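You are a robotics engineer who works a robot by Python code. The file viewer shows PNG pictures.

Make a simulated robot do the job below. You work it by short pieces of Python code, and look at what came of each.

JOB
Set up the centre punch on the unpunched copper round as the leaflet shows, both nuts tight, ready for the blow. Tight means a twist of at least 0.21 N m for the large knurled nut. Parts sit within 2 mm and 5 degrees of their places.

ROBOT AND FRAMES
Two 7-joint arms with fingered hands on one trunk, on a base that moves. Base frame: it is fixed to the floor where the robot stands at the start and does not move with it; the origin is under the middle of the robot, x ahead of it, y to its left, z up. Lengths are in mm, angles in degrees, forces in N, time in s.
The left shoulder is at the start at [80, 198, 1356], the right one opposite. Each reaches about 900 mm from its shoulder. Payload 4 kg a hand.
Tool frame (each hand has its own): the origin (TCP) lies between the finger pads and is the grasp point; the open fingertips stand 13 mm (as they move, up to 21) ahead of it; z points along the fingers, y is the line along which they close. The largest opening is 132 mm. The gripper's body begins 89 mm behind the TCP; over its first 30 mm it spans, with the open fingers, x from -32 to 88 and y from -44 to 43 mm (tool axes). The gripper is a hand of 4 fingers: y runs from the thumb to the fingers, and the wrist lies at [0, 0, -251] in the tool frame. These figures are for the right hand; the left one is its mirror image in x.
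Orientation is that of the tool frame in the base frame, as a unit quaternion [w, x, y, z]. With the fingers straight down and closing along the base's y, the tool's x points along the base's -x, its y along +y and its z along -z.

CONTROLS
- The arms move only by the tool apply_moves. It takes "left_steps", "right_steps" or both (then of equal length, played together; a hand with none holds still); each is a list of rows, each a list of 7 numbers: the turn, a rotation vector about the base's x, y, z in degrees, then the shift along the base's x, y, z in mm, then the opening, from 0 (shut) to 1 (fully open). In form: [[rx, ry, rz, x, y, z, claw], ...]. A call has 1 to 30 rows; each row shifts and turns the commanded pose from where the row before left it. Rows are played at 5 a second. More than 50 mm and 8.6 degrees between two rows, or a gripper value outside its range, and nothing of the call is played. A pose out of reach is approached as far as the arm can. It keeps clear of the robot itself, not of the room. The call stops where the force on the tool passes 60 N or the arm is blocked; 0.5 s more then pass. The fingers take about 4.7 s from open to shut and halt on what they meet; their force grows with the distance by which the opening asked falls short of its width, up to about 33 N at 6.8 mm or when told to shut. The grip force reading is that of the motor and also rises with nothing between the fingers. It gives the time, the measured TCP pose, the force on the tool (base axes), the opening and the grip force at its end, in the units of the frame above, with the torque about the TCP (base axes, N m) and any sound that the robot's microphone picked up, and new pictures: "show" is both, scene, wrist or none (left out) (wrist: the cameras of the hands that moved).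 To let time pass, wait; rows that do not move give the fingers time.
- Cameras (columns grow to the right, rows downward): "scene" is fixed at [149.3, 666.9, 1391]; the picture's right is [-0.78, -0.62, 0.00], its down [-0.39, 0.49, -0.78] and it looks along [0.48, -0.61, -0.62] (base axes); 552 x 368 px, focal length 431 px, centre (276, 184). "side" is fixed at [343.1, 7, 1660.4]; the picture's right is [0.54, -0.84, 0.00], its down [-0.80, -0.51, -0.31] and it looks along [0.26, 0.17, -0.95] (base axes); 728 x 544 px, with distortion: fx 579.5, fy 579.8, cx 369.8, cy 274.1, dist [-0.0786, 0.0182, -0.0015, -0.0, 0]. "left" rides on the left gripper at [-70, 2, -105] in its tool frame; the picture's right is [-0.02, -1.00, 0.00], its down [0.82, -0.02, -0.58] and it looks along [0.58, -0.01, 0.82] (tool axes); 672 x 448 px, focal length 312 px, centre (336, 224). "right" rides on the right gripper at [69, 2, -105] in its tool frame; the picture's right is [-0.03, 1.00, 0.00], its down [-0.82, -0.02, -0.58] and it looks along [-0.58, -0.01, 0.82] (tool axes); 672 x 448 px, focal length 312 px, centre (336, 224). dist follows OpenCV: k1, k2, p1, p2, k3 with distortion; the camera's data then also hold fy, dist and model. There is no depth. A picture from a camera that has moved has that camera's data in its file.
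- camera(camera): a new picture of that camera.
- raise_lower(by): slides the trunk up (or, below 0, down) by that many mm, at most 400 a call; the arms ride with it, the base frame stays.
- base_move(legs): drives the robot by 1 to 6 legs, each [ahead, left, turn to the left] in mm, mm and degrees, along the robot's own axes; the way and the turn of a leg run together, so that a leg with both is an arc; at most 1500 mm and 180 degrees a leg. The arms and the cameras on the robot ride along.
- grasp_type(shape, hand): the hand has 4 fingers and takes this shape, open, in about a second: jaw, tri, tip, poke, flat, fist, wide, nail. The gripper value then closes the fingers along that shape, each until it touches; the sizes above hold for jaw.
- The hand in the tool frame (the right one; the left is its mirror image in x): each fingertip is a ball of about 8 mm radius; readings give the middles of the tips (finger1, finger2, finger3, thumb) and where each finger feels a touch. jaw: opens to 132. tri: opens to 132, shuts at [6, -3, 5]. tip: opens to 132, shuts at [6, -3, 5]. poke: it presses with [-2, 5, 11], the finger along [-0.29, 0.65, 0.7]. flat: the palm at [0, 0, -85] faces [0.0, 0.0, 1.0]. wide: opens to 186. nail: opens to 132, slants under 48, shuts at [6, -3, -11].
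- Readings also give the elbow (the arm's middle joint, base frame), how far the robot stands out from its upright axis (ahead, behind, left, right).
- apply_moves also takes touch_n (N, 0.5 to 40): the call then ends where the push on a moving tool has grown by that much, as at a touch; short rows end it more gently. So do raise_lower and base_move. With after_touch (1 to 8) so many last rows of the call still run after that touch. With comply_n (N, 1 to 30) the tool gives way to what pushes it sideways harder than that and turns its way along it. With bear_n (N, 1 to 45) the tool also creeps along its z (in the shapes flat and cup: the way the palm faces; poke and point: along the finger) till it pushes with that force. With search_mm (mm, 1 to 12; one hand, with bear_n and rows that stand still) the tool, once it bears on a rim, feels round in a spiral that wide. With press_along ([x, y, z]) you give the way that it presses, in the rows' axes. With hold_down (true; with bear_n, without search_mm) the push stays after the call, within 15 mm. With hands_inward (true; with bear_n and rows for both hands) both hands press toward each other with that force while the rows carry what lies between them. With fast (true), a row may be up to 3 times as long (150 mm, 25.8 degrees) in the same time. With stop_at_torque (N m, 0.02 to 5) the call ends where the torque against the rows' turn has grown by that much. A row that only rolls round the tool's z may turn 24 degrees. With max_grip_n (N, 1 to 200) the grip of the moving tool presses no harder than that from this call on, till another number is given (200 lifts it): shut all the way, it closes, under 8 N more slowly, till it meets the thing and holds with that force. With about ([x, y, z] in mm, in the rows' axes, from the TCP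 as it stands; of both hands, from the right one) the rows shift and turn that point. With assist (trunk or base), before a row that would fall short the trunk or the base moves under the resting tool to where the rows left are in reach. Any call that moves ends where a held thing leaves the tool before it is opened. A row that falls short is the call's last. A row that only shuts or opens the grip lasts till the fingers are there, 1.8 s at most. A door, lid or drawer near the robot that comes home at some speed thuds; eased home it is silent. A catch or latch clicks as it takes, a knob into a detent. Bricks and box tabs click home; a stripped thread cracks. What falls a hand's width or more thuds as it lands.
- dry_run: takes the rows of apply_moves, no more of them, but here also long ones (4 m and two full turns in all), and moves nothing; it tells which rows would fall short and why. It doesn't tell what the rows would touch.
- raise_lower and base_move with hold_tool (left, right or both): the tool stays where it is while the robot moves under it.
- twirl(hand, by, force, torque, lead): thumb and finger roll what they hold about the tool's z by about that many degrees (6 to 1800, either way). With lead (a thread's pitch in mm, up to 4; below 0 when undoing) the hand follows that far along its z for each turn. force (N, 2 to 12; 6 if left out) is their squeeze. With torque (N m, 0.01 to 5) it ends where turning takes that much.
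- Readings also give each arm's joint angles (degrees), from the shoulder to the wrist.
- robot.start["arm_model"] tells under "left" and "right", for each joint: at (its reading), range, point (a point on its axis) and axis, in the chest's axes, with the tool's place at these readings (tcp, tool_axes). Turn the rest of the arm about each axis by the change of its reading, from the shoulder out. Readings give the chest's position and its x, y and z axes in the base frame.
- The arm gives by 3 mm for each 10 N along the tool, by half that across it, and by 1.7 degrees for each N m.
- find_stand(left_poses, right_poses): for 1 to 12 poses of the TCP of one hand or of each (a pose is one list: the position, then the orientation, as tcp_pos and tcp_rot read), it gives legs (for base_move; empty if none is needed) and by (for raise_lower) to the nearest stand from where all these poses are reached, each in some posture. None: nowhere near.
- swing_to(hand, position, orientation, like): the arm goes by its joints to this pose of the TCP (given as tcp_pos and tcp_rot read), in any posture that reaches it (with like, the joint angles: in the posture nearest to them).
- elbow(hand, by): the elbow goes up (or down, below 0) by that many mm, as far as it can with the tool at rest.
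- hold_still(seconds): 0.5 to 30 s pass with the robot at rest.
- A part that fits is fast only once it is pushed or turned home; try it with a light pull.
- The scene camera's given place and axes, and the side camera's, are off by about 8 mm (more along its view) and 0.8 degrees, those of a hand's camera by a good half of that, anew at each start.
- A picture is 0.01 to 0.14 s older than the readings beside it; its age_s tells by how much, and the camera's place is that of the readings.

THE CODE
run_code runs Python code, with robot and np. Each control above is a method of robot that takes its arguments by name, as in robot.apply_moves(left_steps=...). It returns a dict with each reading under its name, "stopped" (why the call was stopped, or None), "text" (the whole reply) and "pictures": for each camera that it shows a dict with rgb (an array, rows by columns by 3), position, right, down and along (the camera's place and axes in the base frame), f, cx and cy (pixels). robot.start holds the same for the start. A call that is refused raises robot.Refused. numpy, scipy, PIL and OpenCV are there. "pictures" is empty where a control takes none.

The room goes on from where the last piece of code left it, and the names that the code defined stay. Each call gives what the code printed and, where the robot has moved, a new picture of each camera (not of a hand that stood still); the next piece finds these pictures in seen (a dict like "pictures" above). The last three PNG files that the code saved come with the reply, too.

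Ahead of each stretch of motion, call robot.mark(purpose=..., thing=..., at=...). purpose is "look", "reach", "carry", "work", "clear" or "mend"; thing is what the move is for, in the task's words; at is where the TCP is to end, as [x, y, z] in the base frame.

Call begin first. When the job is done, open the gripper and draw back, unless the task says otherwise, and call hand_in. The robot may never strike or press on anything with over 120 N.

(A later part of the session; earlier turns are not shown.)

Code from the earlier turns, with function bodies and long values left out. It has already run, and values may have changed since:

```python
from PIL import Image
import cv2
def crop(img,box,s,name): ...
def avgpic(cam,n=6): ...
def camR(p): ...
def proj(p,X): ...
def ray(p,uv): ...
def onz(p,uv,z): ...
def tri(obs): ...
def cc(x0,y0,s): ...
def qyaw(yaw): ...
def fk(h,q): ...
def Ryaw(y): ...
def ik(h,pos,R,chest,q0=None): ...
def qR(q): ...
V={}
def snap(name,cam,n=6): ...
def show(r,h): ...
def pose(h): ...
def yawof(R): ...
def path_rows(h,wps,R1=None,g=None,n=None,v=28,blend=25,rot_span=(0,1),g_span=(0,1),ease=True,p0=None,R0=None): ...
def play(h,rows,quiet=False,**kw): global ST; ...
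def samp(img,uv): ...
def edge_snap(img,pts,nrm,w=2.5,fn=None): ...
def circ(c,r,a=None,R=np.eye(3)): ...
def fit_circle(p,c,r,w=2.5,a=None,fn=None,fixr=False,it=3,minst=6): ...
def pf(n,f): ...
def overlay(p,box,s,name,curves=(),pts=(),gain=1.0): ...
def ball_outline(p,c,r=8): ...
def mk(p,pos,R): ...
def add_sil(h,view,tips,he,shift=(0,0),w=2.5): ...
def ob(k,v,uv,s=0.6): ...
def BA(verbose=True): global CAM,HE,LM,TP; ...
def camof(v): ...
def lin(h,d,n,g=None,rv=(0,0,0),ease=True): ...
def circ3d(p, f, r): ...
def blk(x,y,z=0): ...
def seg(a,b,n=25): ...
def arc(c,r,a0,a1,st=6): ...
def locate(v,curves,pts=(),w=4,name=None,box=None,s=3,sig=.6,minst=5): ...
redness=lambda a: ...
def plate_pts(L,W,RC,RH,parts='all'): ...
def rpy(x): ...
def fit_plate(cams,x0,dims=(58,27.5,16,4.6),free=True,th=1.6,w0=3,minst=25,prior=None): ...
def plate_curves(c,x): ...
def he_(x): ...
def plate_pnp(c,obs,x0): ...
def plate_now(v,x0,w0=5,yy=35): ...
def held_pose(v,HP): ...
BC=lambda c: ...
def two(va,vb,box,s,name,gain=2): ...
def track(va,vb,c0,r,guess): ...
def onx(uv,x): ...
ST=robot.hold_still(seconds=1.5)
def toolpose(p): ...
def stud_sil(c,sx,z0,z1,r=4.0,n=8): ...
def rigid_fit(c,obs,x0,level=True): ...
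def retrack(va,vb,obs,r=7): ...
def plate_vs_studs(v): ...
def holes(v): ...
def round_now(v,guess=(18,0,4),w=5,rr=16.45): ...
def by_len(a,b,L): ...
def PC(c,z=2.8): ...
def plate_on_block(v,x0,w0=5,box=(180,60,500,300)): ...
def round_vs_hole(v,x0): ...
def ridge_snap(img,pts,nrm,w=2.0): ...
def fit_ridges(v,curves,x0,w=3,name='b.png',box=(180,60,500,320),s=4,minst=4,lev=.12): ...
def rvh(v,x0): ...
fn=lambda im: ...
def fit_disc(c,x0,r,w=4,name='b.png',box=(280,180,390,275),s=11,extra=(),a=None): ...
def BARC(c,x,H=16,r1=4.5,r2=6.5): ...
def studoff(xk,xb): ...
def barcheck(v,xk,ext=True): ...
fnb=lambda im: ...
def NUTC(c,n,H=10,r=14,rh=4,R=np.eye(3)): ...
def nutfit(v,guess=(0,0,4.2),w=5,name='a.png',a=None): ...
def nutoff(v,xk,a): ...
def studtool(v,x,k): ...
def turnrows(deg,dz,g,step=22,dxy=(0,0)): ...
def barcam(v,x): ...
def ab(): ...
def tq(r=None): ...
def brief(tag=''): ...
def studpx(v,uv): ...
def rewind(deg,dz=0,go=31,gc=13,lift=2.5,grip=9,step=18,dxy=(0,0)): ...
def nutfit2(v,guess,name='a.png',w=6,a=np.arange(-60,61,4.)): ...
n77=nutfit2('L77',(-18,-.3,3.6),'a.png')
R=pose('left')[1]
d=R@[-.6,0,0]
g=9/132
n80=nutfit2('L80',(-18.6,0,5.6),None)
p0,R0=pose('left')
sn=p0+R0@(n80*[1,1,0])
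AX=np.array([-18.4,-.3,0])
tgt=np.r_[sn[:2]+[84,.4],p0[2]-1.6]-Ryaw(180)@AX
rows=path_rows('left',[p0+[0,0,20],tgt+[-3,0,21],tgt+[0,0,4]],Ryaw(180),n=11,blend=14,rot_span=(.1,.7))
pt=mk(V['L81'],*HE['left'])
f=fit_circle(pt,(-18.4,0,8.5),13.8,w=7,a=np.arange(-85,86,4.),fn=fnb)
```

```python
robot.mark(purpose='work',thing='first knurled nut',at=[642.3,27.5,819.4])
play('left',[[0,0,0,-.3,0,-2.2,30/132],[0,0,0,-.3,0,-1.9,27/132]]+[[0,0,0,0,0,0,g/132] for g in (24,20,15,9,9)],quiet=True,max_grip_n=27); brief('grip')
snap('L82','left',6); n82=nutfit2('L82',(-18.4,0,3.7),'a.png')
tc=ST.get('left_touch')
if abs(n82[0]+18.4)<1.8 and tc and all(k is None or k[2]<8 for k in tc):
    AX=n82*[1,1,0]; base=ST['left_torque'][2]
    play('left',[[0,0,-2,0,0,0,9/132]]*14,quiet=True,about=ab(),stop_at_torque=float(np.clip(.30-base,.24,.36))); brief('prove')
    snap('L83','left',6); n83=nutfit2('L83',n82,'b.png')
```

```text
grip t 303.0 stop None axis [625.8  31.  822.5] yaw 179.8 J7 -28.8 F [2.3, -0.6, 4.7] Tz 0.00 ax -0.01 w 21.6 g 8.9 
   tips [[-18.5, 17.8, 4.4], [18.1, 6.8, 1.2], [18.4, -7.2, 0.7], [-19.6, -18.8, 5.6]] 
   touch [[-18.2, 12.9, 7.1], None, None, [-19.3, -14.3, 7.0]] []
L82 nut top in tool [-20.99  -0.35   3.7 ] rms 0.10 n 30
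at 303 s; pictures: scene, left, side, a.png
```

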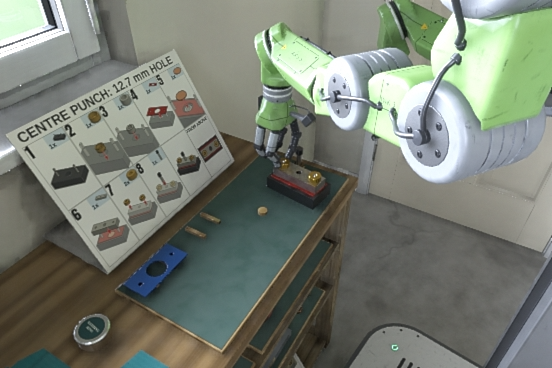

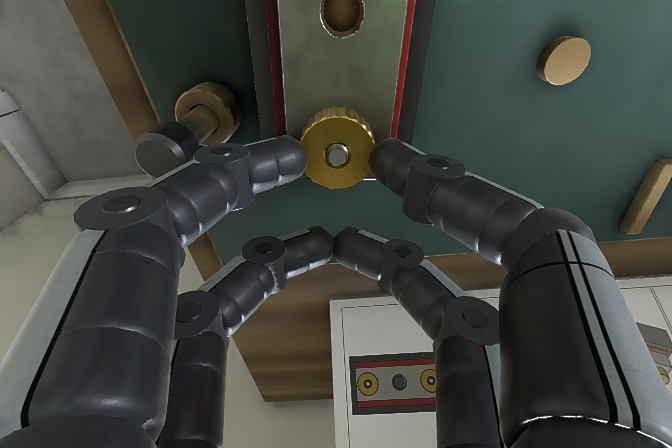

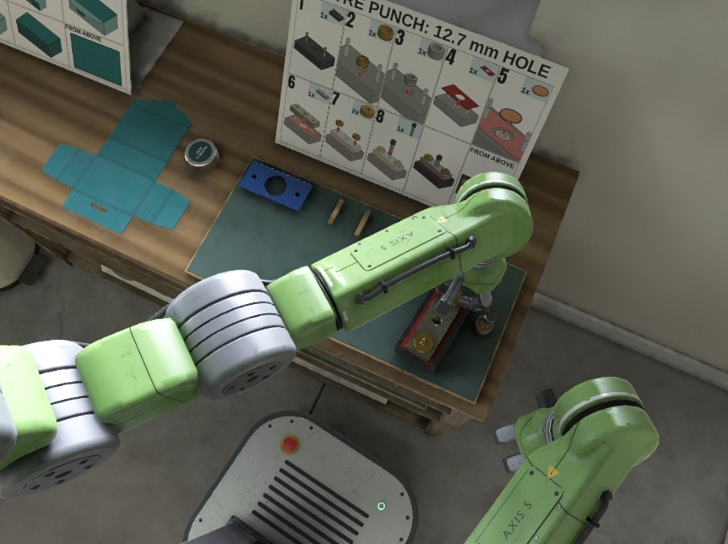

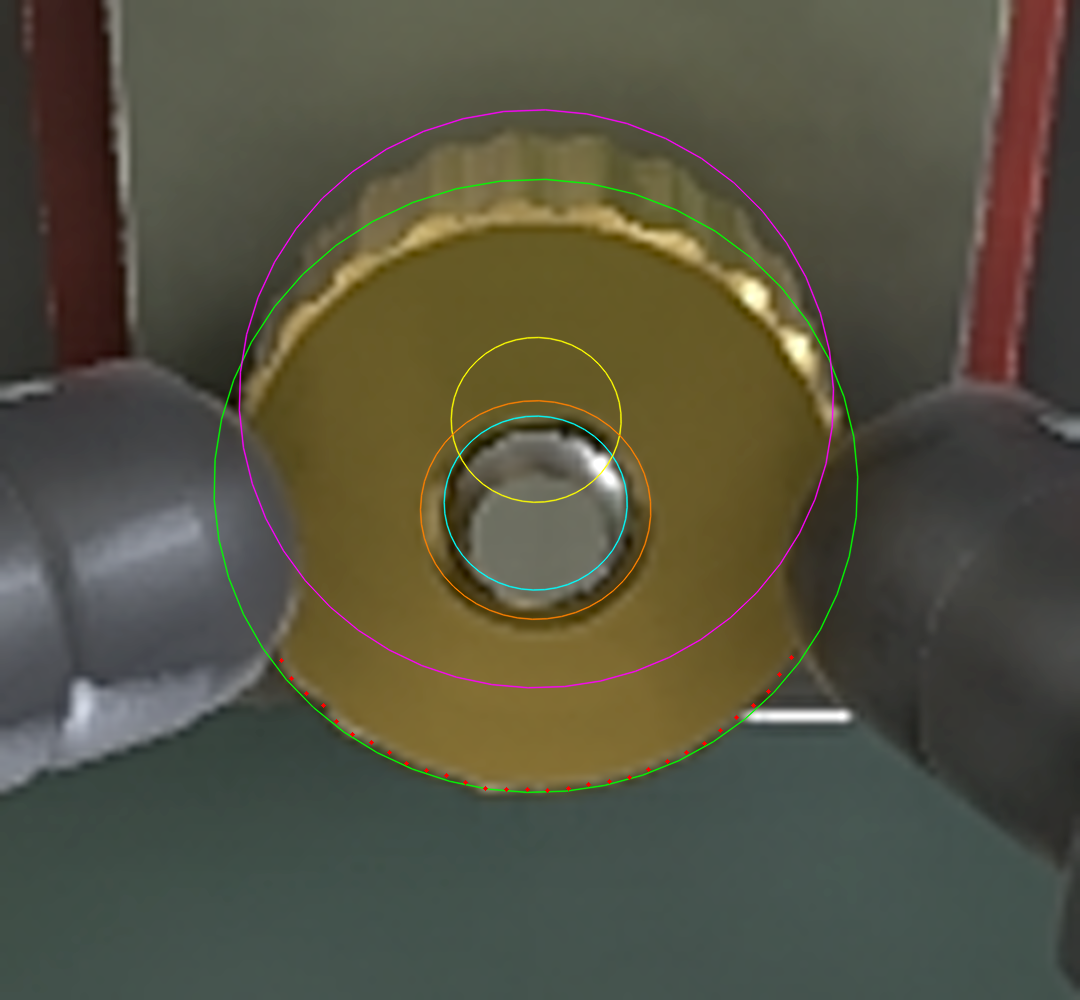

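```python
play('left',[[0,0,0,0,0,0,20/132],[0,0,0,-.2,0,-1.0,26/132],[0,0,0,0,0,-.9,26/132],[0,0,0,0,0,0,26/132]],quiet=True); brief('down')
snap('L82','left',6); pt=mk(V['L82'],*HE['left']); n82=nutfit2('L82',(-18.4,0,V['L82']['tcp'][2]-815.6),'a.png')
```

```text
down t 304.9 stop None axis [624.2  30.7 816.9] yaw 179.8 J7 -29.1 F [0.1, 0.1, 0.0] Tz 0.04 ax 0.04 w 25.2 g 0.0 
   tips [[-18.2, 21.8, 5.0], [18.7, 13.7, 3.2], [18.3, -13.4, 3.2], [-19.3, -22.1, 4.9]] 
   touch None []
L82 nut top in tool [-18.68   0.13   1.4 ] rms 0.11 n 31
at 305 s; pictures: scene, left, side, a.png
```

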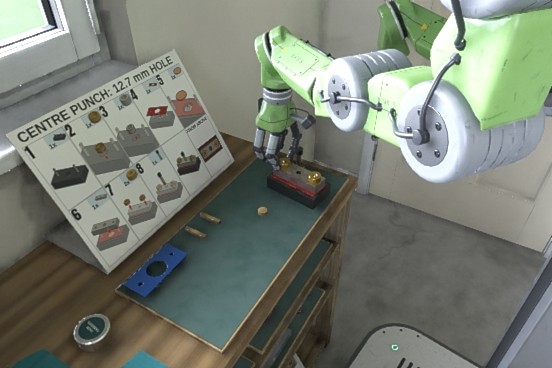

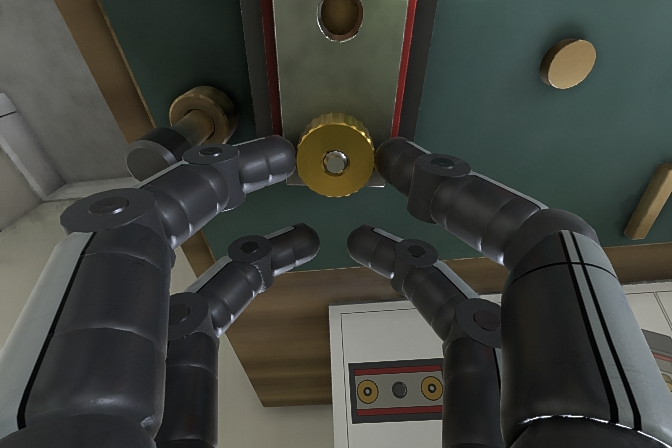

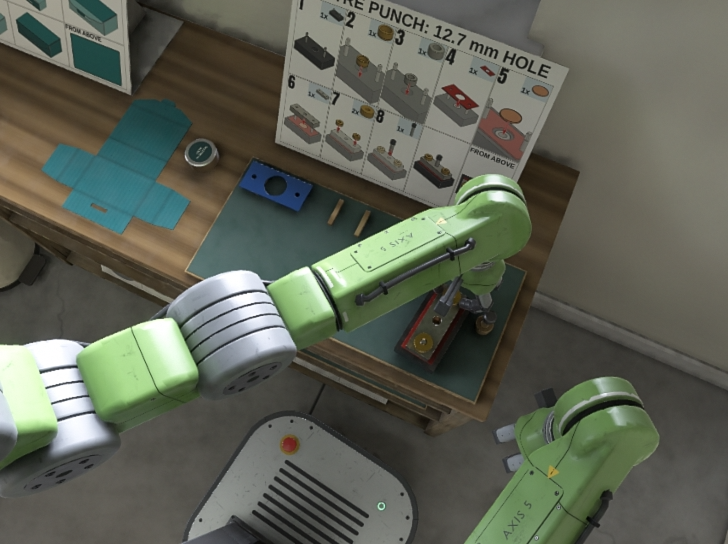

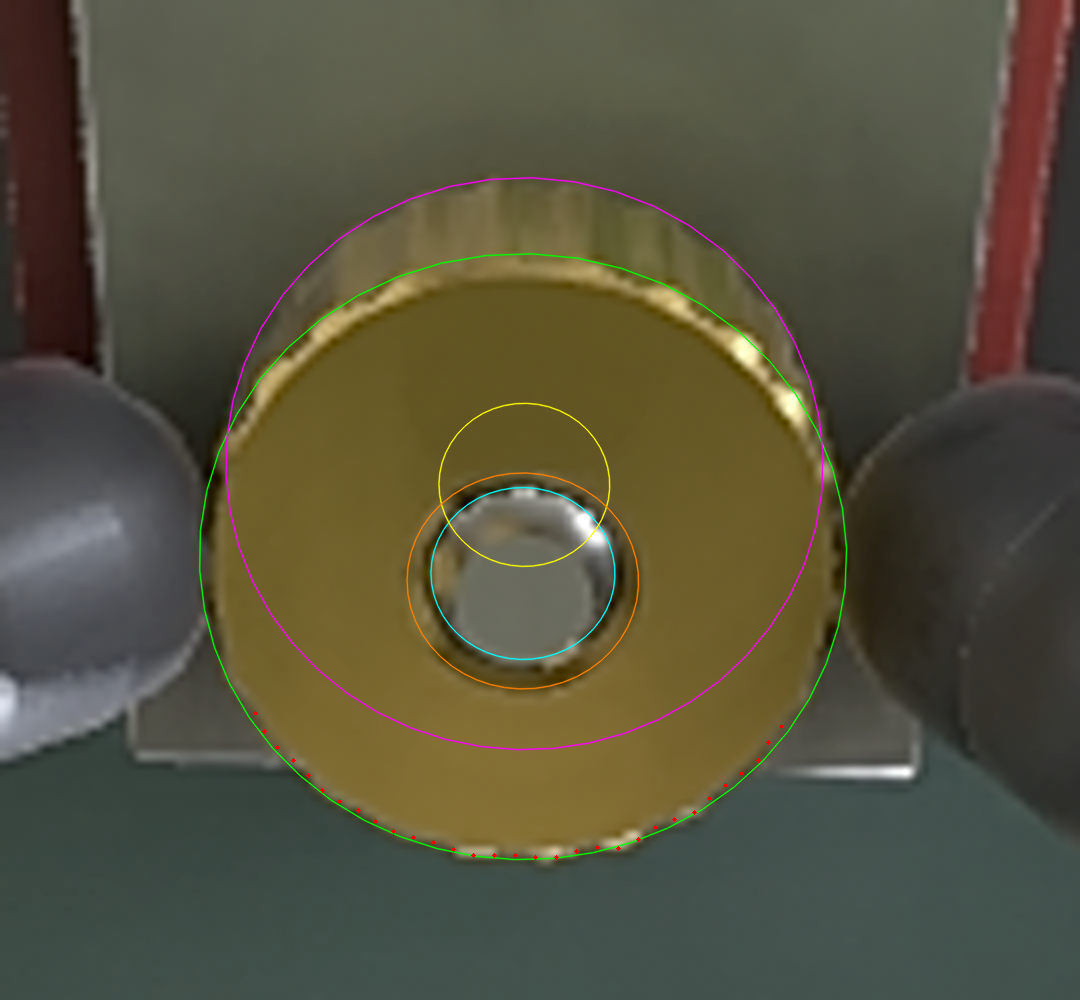

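```python
FR=[seg((3,19.7,0),(32,19.7,0),20),seg((3,-19.7,0),(32,-19.7,0),20),arc([0,0,0],6.9,-100,100,8),seg((57.7,15,0),(57.7,19,0),6),seg((57.7,-14,0),(57.7,-19,0),6)]
for v in ('L81','L82'):
    x=fit_ridges(v,FR,[582,32.5,803.5,0,0,.25],w=5,box=(260,0,420,200),s=5,lev=.05); t,R=toolpose(V[v]); print('bar top under nut, tool',R.T@(rpy(x[3:])@[42,0,0]+x[:3]-t))
NR2=[seg((-57.7,-18,0),(-57.7,18,0),20),seg((-56,19.7,0),(-50,19.7,0),6),seg((-56,-19.7,0),(-50,-19.7,0),6),seg((-20,19.7,0),(-5,19.7,0),10),seg((-20,-19.7,0),(-5,-19.7,0),10)]
for v in ('L76','L77'):
    x=fit_ridges(v,NR2,[582,32.5,803.5,0,0,.25],w=7,name=None,lev=.05); t,R=toolpose(V[v]); print('bar top under nut, tool',R.T@(rpy(x[3:])@[-42,0,0]+x[:3]-t))
```

```text
L81 fit [582.12  32.35 803.14  -0.     0.03  -0.04] n 76 med px 0.20
bar top under nut, tool [-20.22  -0.6   20.33]
L82 fit [582.37  32.58 804.35   0.     0.99  -0.01] n 75 med px 0.12
bar top under nut, tool [-18.89  -0.28  13.89]
L76 fit [582.4   32.24 803.41  -0.     0.01   0.11] n 50 med px 0.18
bar top under nut, tool [-15.8   -0.61  15.61]
L77 fit [582.64  31.97 804.34  -0.     0.01   0.1 ] n 52 med px 0.19
bar top under nut, tool [-20.26  -0.53  16.06]
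at 305 s; pictures: b.png
```

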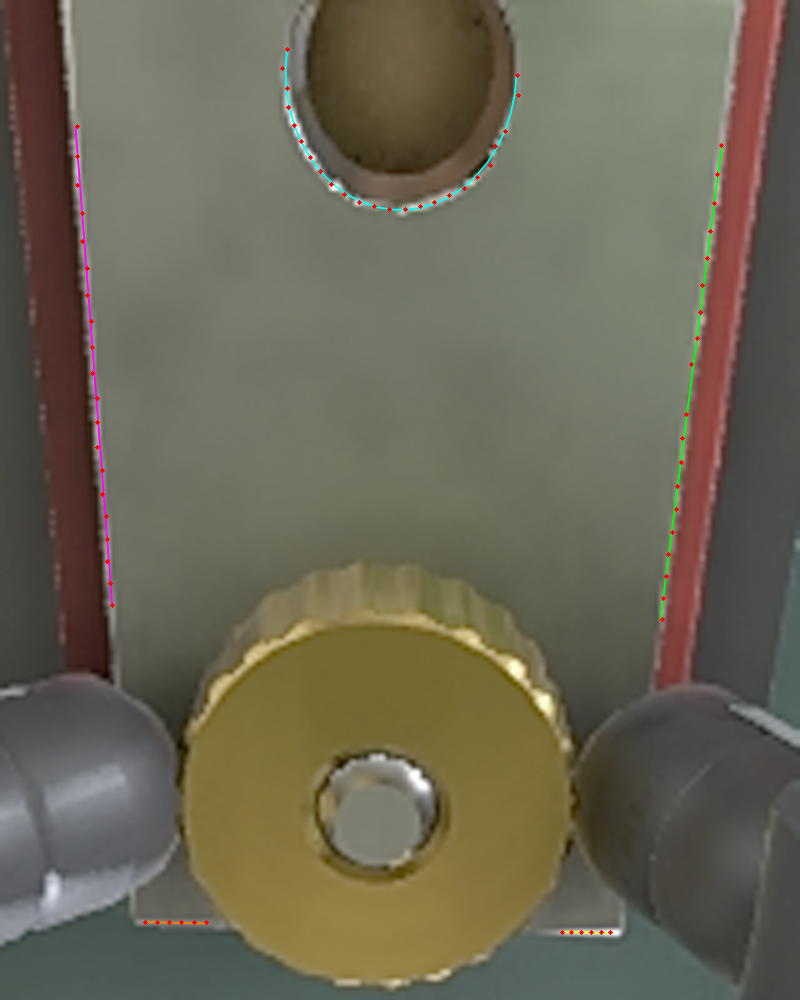

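```python
play('left',[[0,0,0,0,0,1.6,26/132]]+[[0,0,0,0,0,0,g/132] for g in (26,22,17,12,9,9)],quiet=True,max_grip_n=27); brief('grip')
snap('L82','left',6); n82=nutfit2('L82',(-18.4,0,3.6),'a.png')
tc=ST.get('left_touch')
if abs(n82[0]+18.4)<1.8 and ST['left_grasp_force']>20 and tc and all(k is None or k[2]<7 for k in tc):
    AX=n82*[1,1,0]; base=ST['left_torque'][2]
    play('left',[[0,0,-2,0,0,0,9/132]]*14,quiet=True,about=ab(),stop_at_torque=float(np.clip(.30-base,.24,.36))); brief('prove')
    snap('L83','left',6); n83=nutfit2('L83',n82,'b.png')
```

```text
grip t 306.7 stop None axis [625.   32.5 818.7] yaw -180.0 J7 -28.9 F [0.7, 1.3, -0.1] Tz 0.08 ax 0.10 w 20.3 g 26.8 
   tips [[-18.3, 19.6, 3.9], [18.5, 4.6, 0.1], [17.6, -3.6, 1.4], [-18.0, -18.2, 4.3]] 
   touch [[-18.9, 15.0, 4.0], None, None, [-18.4, -13.4, 4.2]] []
L82 nut top in tool [-18.43   0.62   3.6 ] rms 0.08 n 31
prove t 311.0 stop stopped in row 14 (left hand): the torque grew by the amount asked; the commanded pose is now the measured one axis [623.9  30.3 819. ] yaw 153.3 J7 -53.8 F [-1.3, -0.2, 0.1] Tz 0.33 ax 0.32 w 19.7 g 26.7 
   tips [[-18.3, 19.6, 3.9], [18.5, 4.6, 0.1], [17.6, -3.6, 1.4], [-19.5, -17.4, 3.9]] 
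   touch [[-19.2, 13.9, 4.2], None, None, [-18.6, -12.9, 3.6]] []
L83 nut top in tool [-18.64   0.27   3.6 ] rms 0.11 n 31
at 311 s; pictures: scene, left, side, a.png, b.png
```

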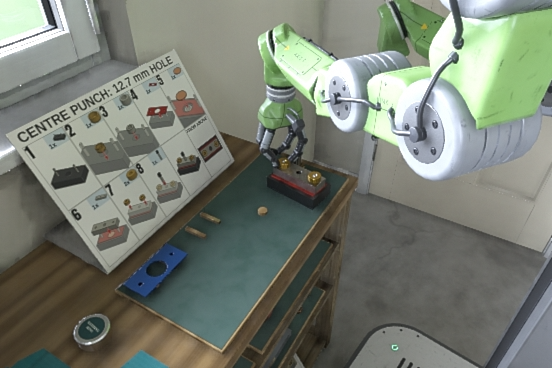

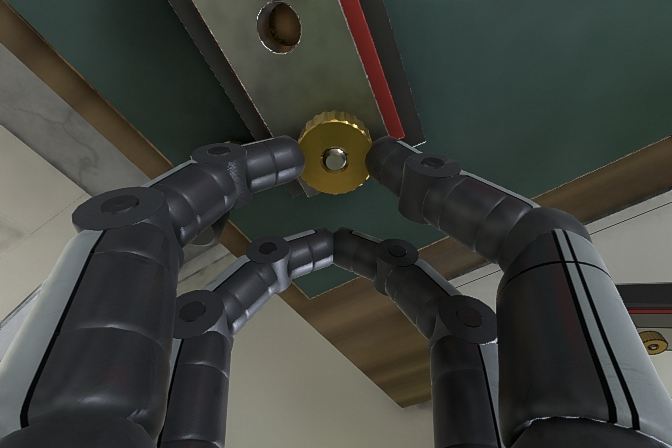

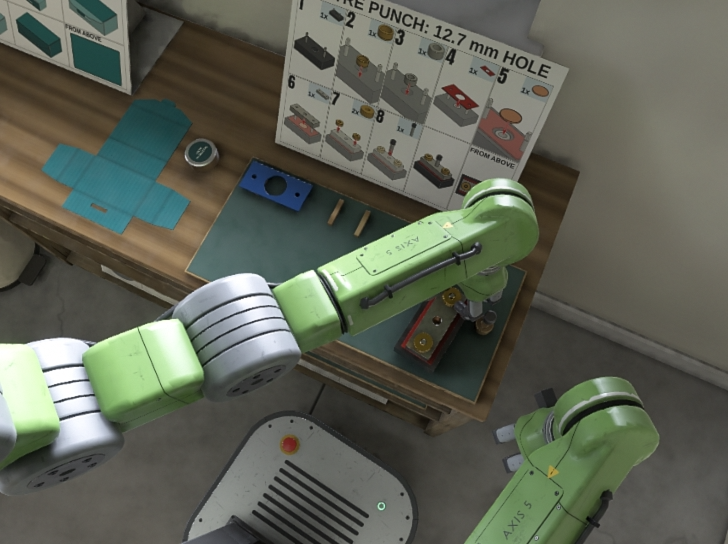

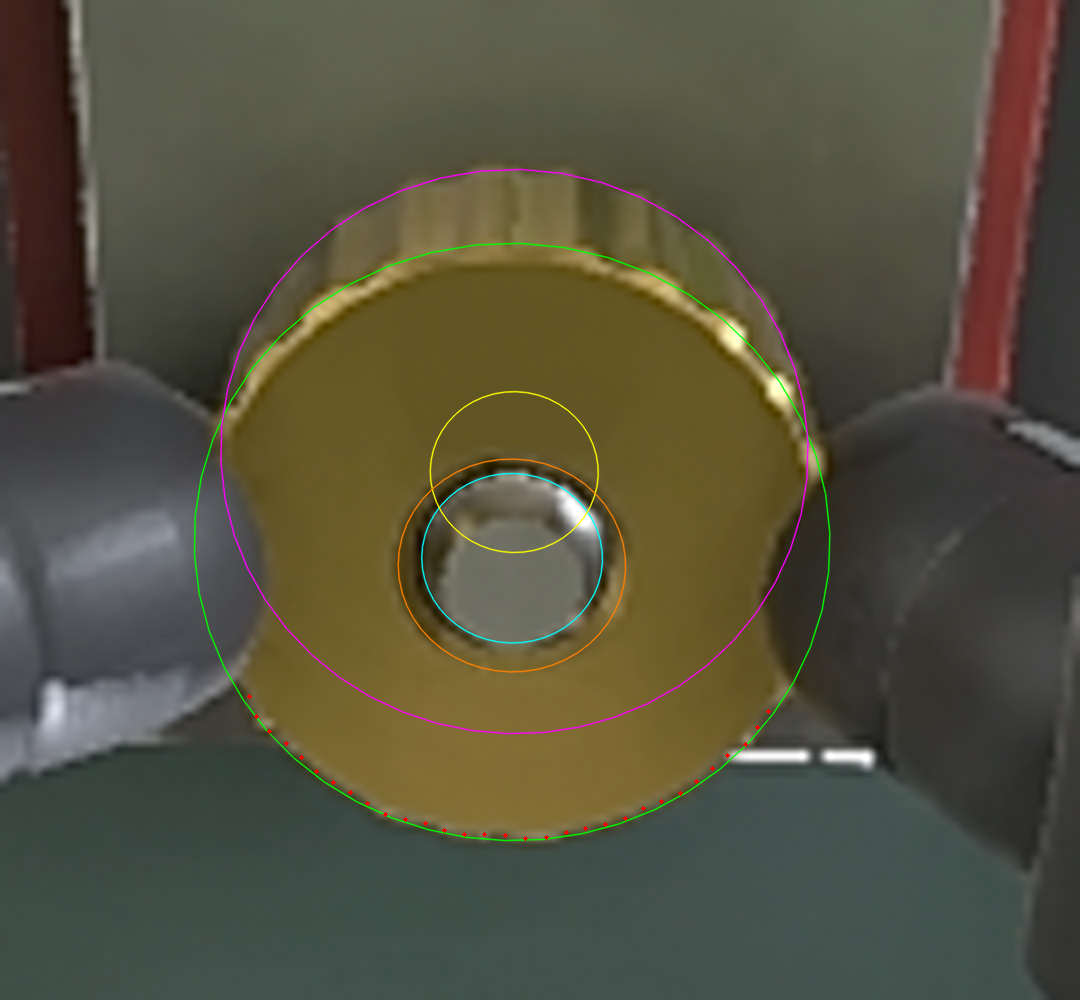

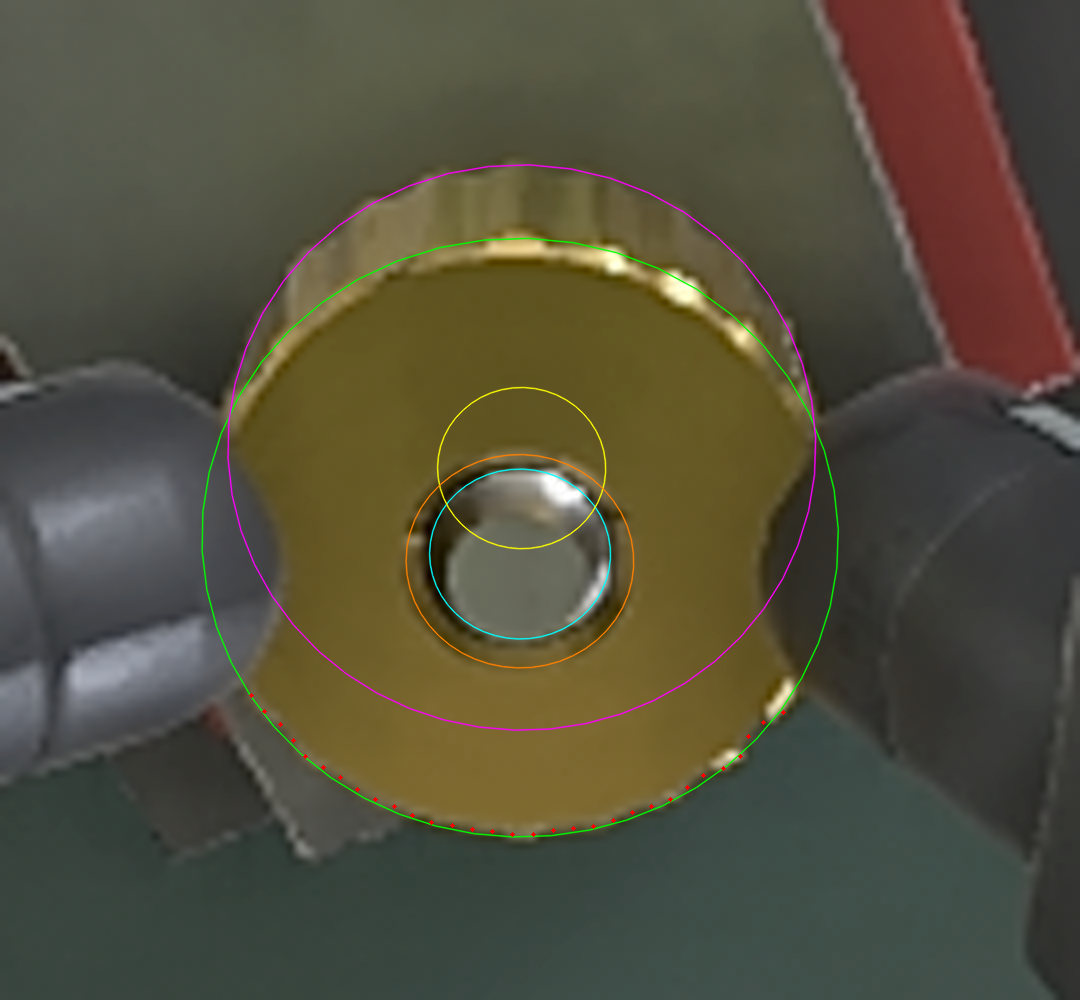

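```python
def unwrap(v,z=3.6):
    pt=mk(V[v],*HE['left']); import io,contextlib
    with contextlib.redirect_stdout(io.StringIO()): n=nutfit2(v,(-18.4,0,z),None,w=7)
    yaw=yawof(qR(V[v]['q'])); a=np.arange(115,245,.25)
    rows=[samp(pt['rgb'],proj(pt,circ(n+[0,0,11.5],r,a))) for r in np.arange(15.5,13.9,-.1)]+[samp(pt['rgb'],proj(pt,circ(n+[0,0,h],13.9,a))) for h in np.arange(11.5,.5,-.4)]+[samp(pt['rgb'],proj(pt,circ(n+[0,0,.5],r,a))) for r in np.arange(13.9,12,-.1)]
    im=np.array(rows).clip(0,255).astype(np.uint8); im=(255*(im/255.)**(1/1.4)).astype(np.uint8)
    im=cv2.resize(im,None,fx=2.4,fy=1.7,interpolation=cv2.INTER_CUBIC)
    for k in range(120,245,15): cv2.line(im,(int((k-115)*9.6),0),(int((k-115)*9.6),10),(255,0,0),1)
    cv2.putText(im,'%s yaw %.1f'%(v,yaw),(4,22),0,.55,(255,255,255),1); return im
vs=[('L61',3.6),('L62',3.6),('L63',3.6),('L81',8.3),('L82',3.6),('L83',3.6),('L77',4),('L78',3.6),('L79',3.6),('L80',5.6)]
Image.fromarray(np.concatenate([unwrap(*k) for k in vs])).save('a.png')
```

```text
at 311 s; pictures: a.png
```

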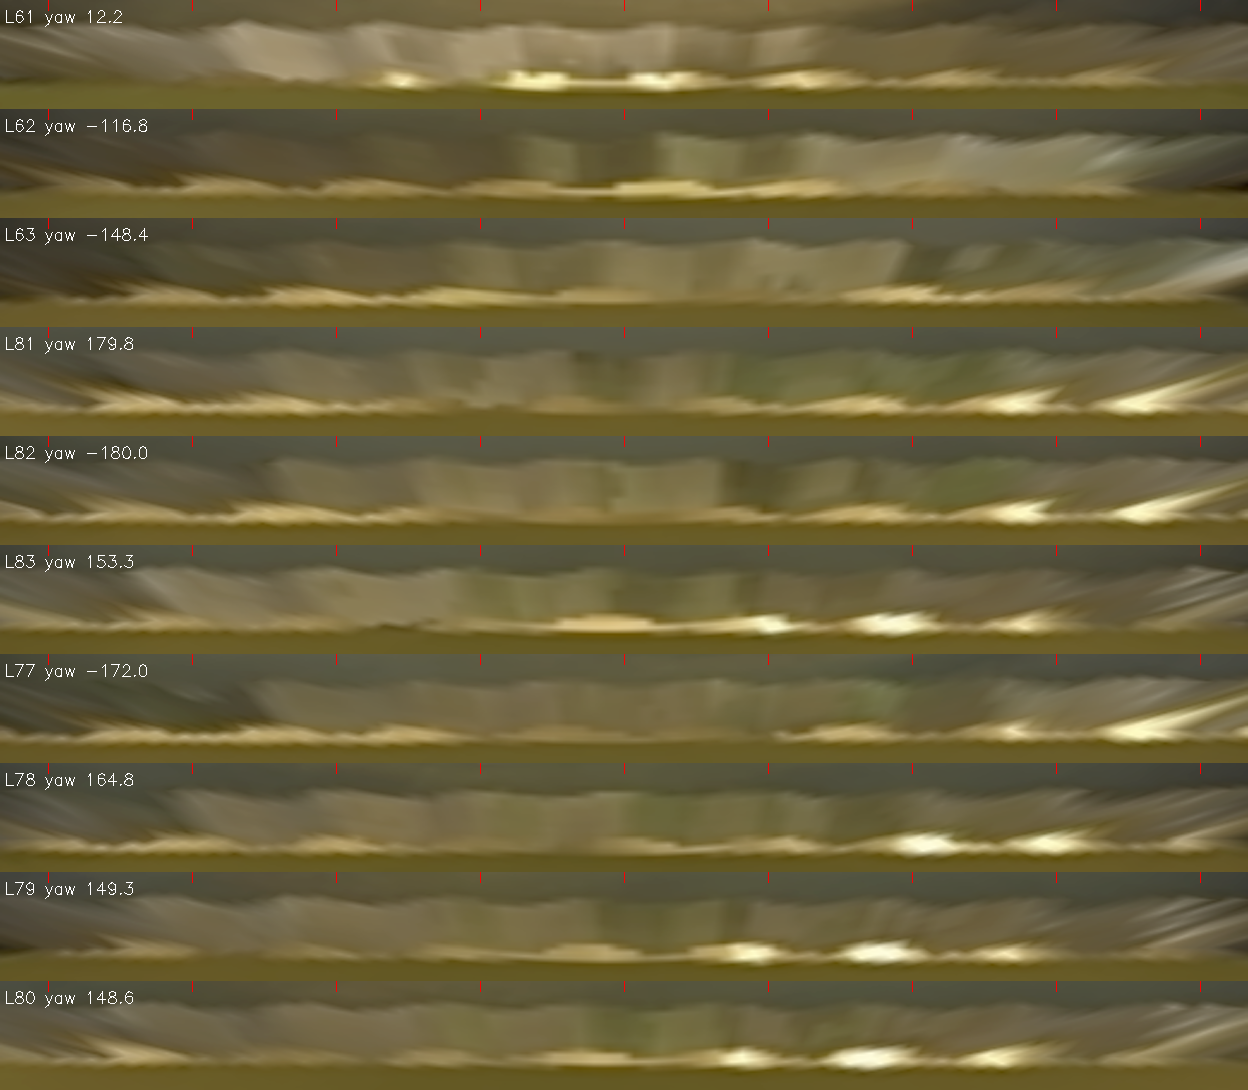

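```python
import io,contextlib
from scipy.ndimage import gaussian_filter
snap('L83','left',30)
def polar(v,z=3.6):
    pt=mk(V[v],*HE['left'])
    with contextlib.redirect_stdout(io.StringIO()): n=nutfit2(v,(-18.4,0,z),None,w=7)
    a=np.arange(0,360,1.); rr=np.arange(6.5,10.6,.25)
    im=np.array([samp(pt['rgb'],proj(pt,circ(n,r,a)))[:,:2].mean(1) for r in rr]); im=np.log(im)
    return gaussian_filter(im,(2,3),mode=('nearest','wrap'))-gaussian_filter(im,(2,16),mode=('nearest','wrap'))
PP={v:polar(v,z) for v,z in vs}
for a,b in (('L81','L82'),('L82','L83'),('L81','L83'),('L61','L62'),('L62','L63'),('L63','L81'),('L77','L78'),('L78','L79'),('L79','L80')):
    cs=np.array([np.corrcoef(np.roll(PP[a],s,1).ravel(),PP[b].ravel())[0,1] for s in range(-45,46)]); i=cs.argmax()
    print(a,b,'dyaw %.1f'%((yawof(qR(V[b]['q']))-yawof(qR(V[a]['q']))+180)%360-180),'best shift',i-45,'corr %.2f'%cs[i])
im=np.concatenate([np.r_[PP[v],np.zeros((1,360))] for v,_ in vs]); Image.fromarray(cv2.resize((128+im*7000).clip(0,255).astype(np.uint8),None,fx=3,fy=5)).save('a.png')
```

```text
L81 L82 dyaw 0.2 best shift 0 corr 0.73
L82 L83 dyaw -26.7 best shift -2 corr 0.90
L81 L83 dyaw -26.5 best shift 0 corr 0.58
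L61 L62 dyaw -129.0 best shift -7 corr 0.46
L62 L63 dyaw -31.6 best shift 3 corr 0.52
L63 L81 dyaw -31.8 best shift 0 corr 0.51
L77 L78 dyaw -23.2 best shift -1 corr 0.78
L78 L79 dyaw -15.6 best shift -1 corr 0.78
L79 L80 dyaw -0.7 best shift 1 corr 0.57
at 311 s; pictures: a.png
```

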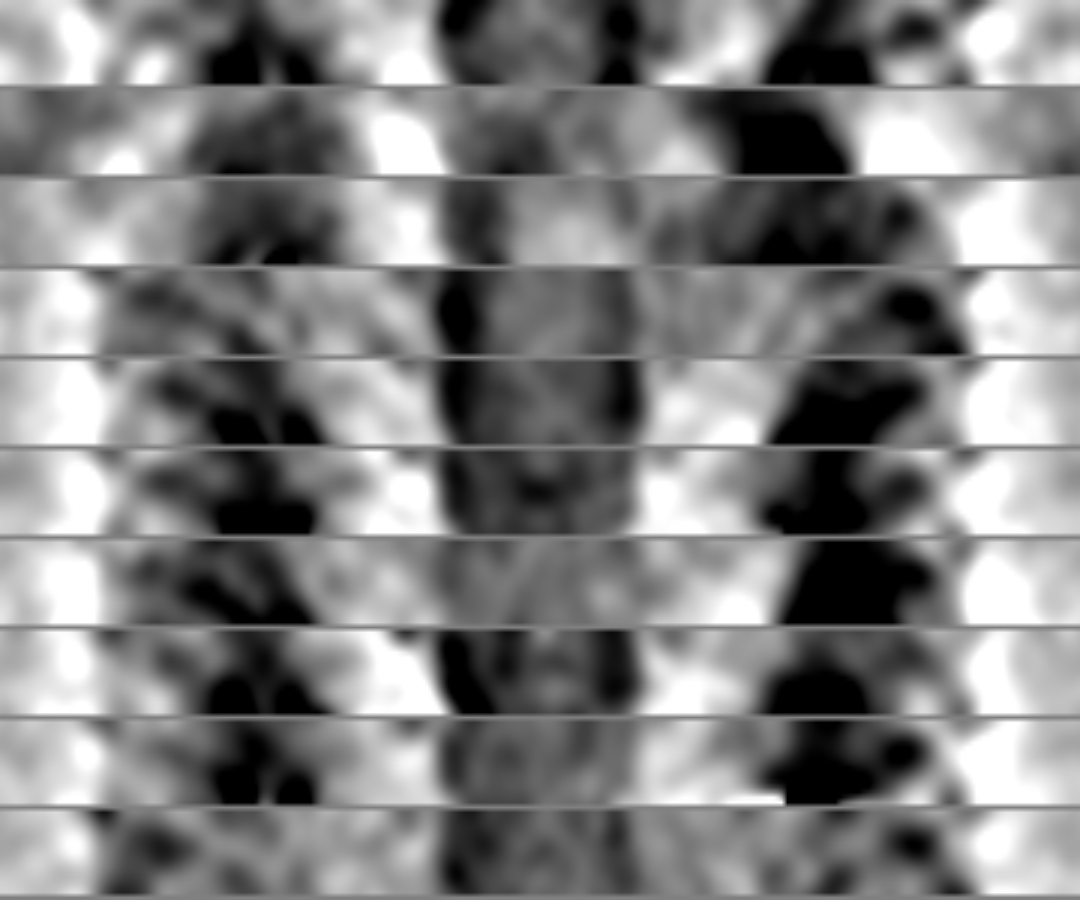

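```python
for v,u in (('L46',(587,97)),('L45',(522,73)),('L44',(519,65)),('L63',(140,56)),('L79',(311,341))):
    print(v,onz(camof(v),u,814.3))
print(tri([(camof(v),u) for v,u in (('L46',(587,97)),('L45',(522,73)),('L63',(140,56)),('L79',(311,341)))]))
robot.mark(purpose='clear',thing='first knurled nut',at=[float(v) for v in pose('left')[0]+[0,0,2]])
play('left',[[0,0,0,0,0,0,18/132],[0,0,0,0,0,.5,26/132],[0,0,0,0,0,1,31/132]],quiet=True); brief('open')
assert ST['left_grasp_force']<1
AX=np.array([-18.5,-.3,0]); p0,R0=pose('left')
tgt=np.array([628.0,-35.2,827])-Ryaw(155)@AX
robot.mark(purpose='reach',thing='centre punch',at=[float(tgt[0]),float(tgt[1]),812.5])
rows=path_rows('left',[p0+[0,0,24],tgt+[0,2,19],tgt],Ryaw(155),g=28/132,n=10,blend=12,g_span=(.4,.8))
play('left',rows,quiet=True); brief('over punch')
snap('L84','left',8); c=camof('L84'); overlay(c,(270,60,405,205),7,'a.png',[proj(c,circ([628,-33.5,z],r)) for z,r in((814.3,7.5),(812.3,9.6),(798.3,9.6),(769,15))],gain=1.8)
```

```text
L46 [629.38 -32.88 814.3 ]
L45 [629.91 -32.86 814.3 ]
L44 [628.92 -32.48 814.3 ]
L63 [629.59 -33.87 814.3 ]
L79 [626.98 -31.53 814.3 ]
(array([629.6 , -33.85, 812.68]), [array([ 0. , -2.2]), array([0.2, 0.3]), array([ 2.9, -0.6]), array([-0.8,  1.2])])
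open t 312.5 stop None axis [623.7  28.7 821.4] yaw 152.7 J7 -54.2 F [-0.2, -0.8, 0.4] Tz -0.02 ax -0.03 w 30.3 g 0.2 
   tips [[-17.9, 23.8, 4.4], [17.7, 15.5, 3.5], [17.4, -14.1, 2.3], [-19.4, -22.8, 5.6]] 
   touch None []
over punch t 314.9 stop None axis [629.1 -34.2 826.8] yaw 154.7 J7 -47.7 F [0.4, -0.2, -0.4] Tz -0.03 ax -0.03 w 27.8 g 0.0 
   tips [[-18.1, 21.7, 4.9], [18.3, 22.3, 5.4], [17.1, -22.0, 4.8], [-18.7, -21.7, 5.6]] 
   touch None []
at 315 s; pictures: scene, left, side, a.png
```

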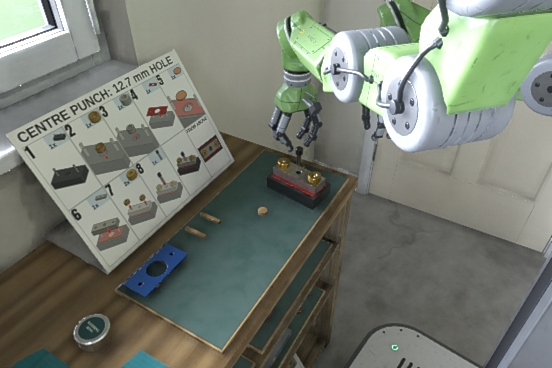

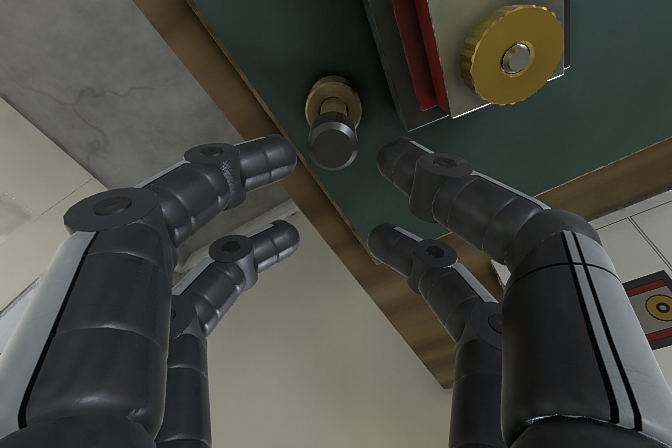

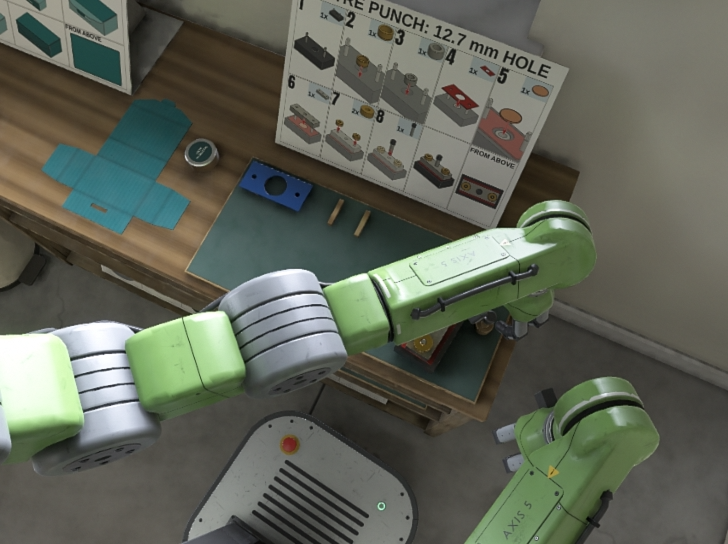

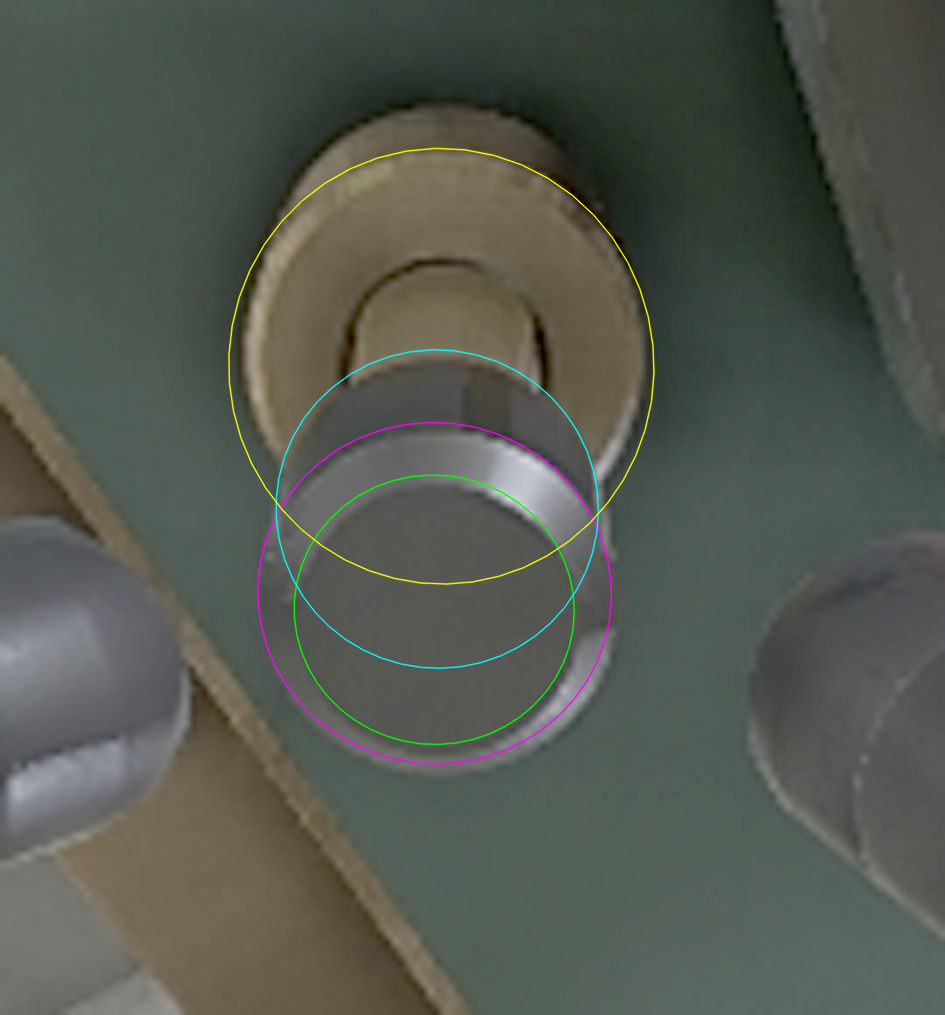

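```python
A=cc(270,60,7); u=A(438,618); t,R=toolpose(V['L84'])
X,res=tri([(c,u)]+[(camof(v),w) for v,w in (('L46',(587,97)),('L45',(522,73)),('L63',(140,56)),('L79',(311,341)))]); print(X,res)
for z in (812.5,813.5,814.5): X=onz(c,u,z); print(z,X,R.T@(X-t))
print('ring',onz(c,A(445,360),766),onz(c,A(445,360),769),np.degrees(R[:2,2]))
def PUN(c,top,R=np.eye(3),L=65):
    top=np.array(top,float); return [proj(c,circ(top+R@[0,0,-d],r,R=R)) for d,r in((0,7.4),(2,9.5),(16,9.5),(47,6.35),(L,6.35))]
overlay(c,(290,60,380,180),9,'a.png',PUN(c,onz(c,u,813.5))+[proj(c,circ(onz(c,u,813.5)-[0,0,65],14.5))],gain=1.8)
```

```text
[629.45 -33.83 812.61] [array([0.3, 1.6]), array([-0.5, -1.6]), array([-0.1,  0.7]), array([ 3.2, -1.1]), array([-0.9,  0.9])]
812.5 [628.87 -33.69 812.5 ] [-18.67   1.28  14.99]
813.5 [628.53 -33.53 813.5 ] [-19.05   1.27  13.99]
814.5 [628.18 -33.36 814.5 ] [-19.44   1.27  12.99]
ring [627.67 -33.1  766.  ] [626.95 -32.76 769.  ] [-0.04  0.27]
at 315 s; pictures: a.png
```

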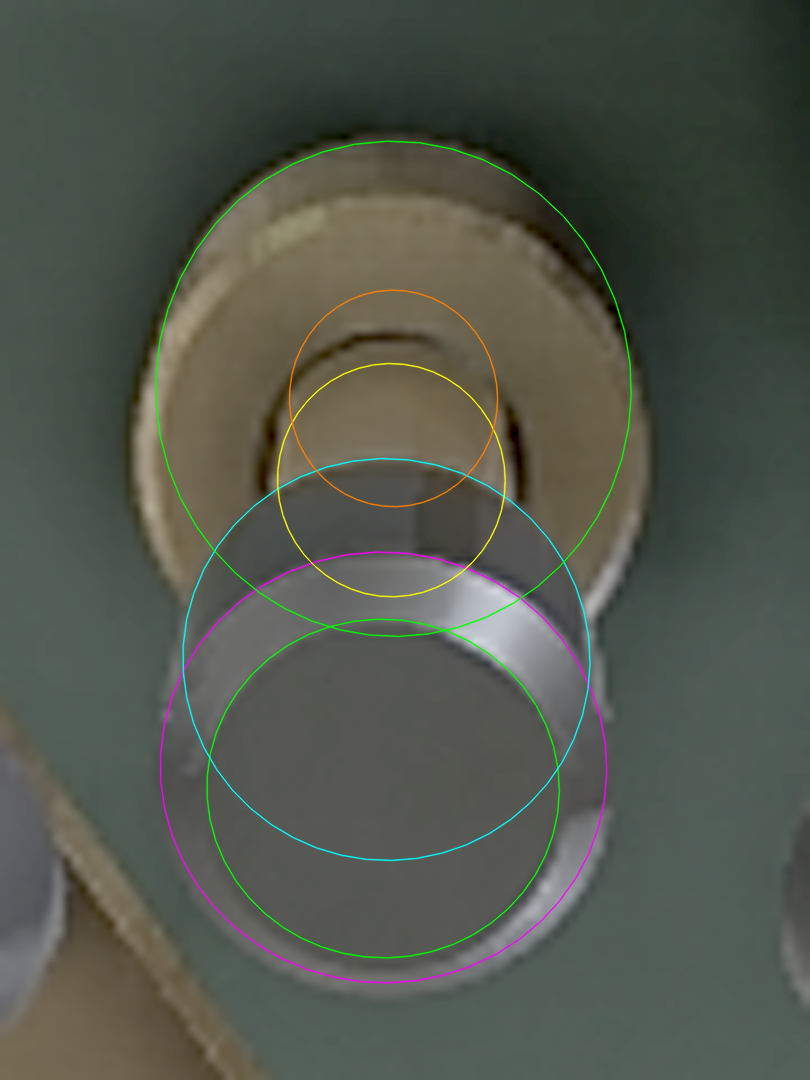

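```python
d=R@[-.45,1.1,0]
play('left',lin('left',(d[0],d[1],-16),4,g=21/132),quiet=True); brief('at head')
def headfit(v,ztop,guess=(-18.5,0),name='a.png',w=7):
    pt=mk(V[v],*HE['left']); f=fit_circle(pt,(guess[0],guess[1],ztop+2),9.55,w=w,a=np.arange(-64,65,4.),fixr=True,fn=lambda im:-3*(im[...,0].astype(float)-im[...,1]),minst=3)
    n=f['c']-[0,0,2]; print(v,'head top in tool',n,'rms %.2f n %d'%(f['rms'],f['n']))
    if name: overlay(pt,(280,70,395,210),7,name,PUN(pt,n,np.diag([1,-1,-1.])),f['e'],gain=1.8)
    return n
snap('L85','left',8); zt=V['L85']['tcp'][2]-813.5; h85=headfit('L85',zt)
if abs(h85[0]+18.5)<1.0 and abs(h85[1])<1.3:
    play('left',[[0,0,0,0,0,0,g/132] for g in (17,14,11,8,4,4)],quiet=True,max_grip_n=10); brief('grip')
    snap('L86','left',8); h86=headfit('L86',zt,h85[:2],'b.png')
```

```text
at head t 316.2 stop None axis [628.8 -36.3 811.6] yaw 154.7 J7 -48.7 F [-0.1, -0.3, 0.1] Tz 0.00 ax -0.01 w 21.6 g 0.0 
   tips [[-18.3, 18.7, 4.5], [18.0, 17.6, 5.3], [18.6, -18.5, 5.0], [-17.9, -17.8, 4.9]] 
   touch None []
L85 head top in tool [-16.89  -1.45  -1.9 ] rms 0.11 n 31
at 316 s; pictures: scene, left, side, a.png
```

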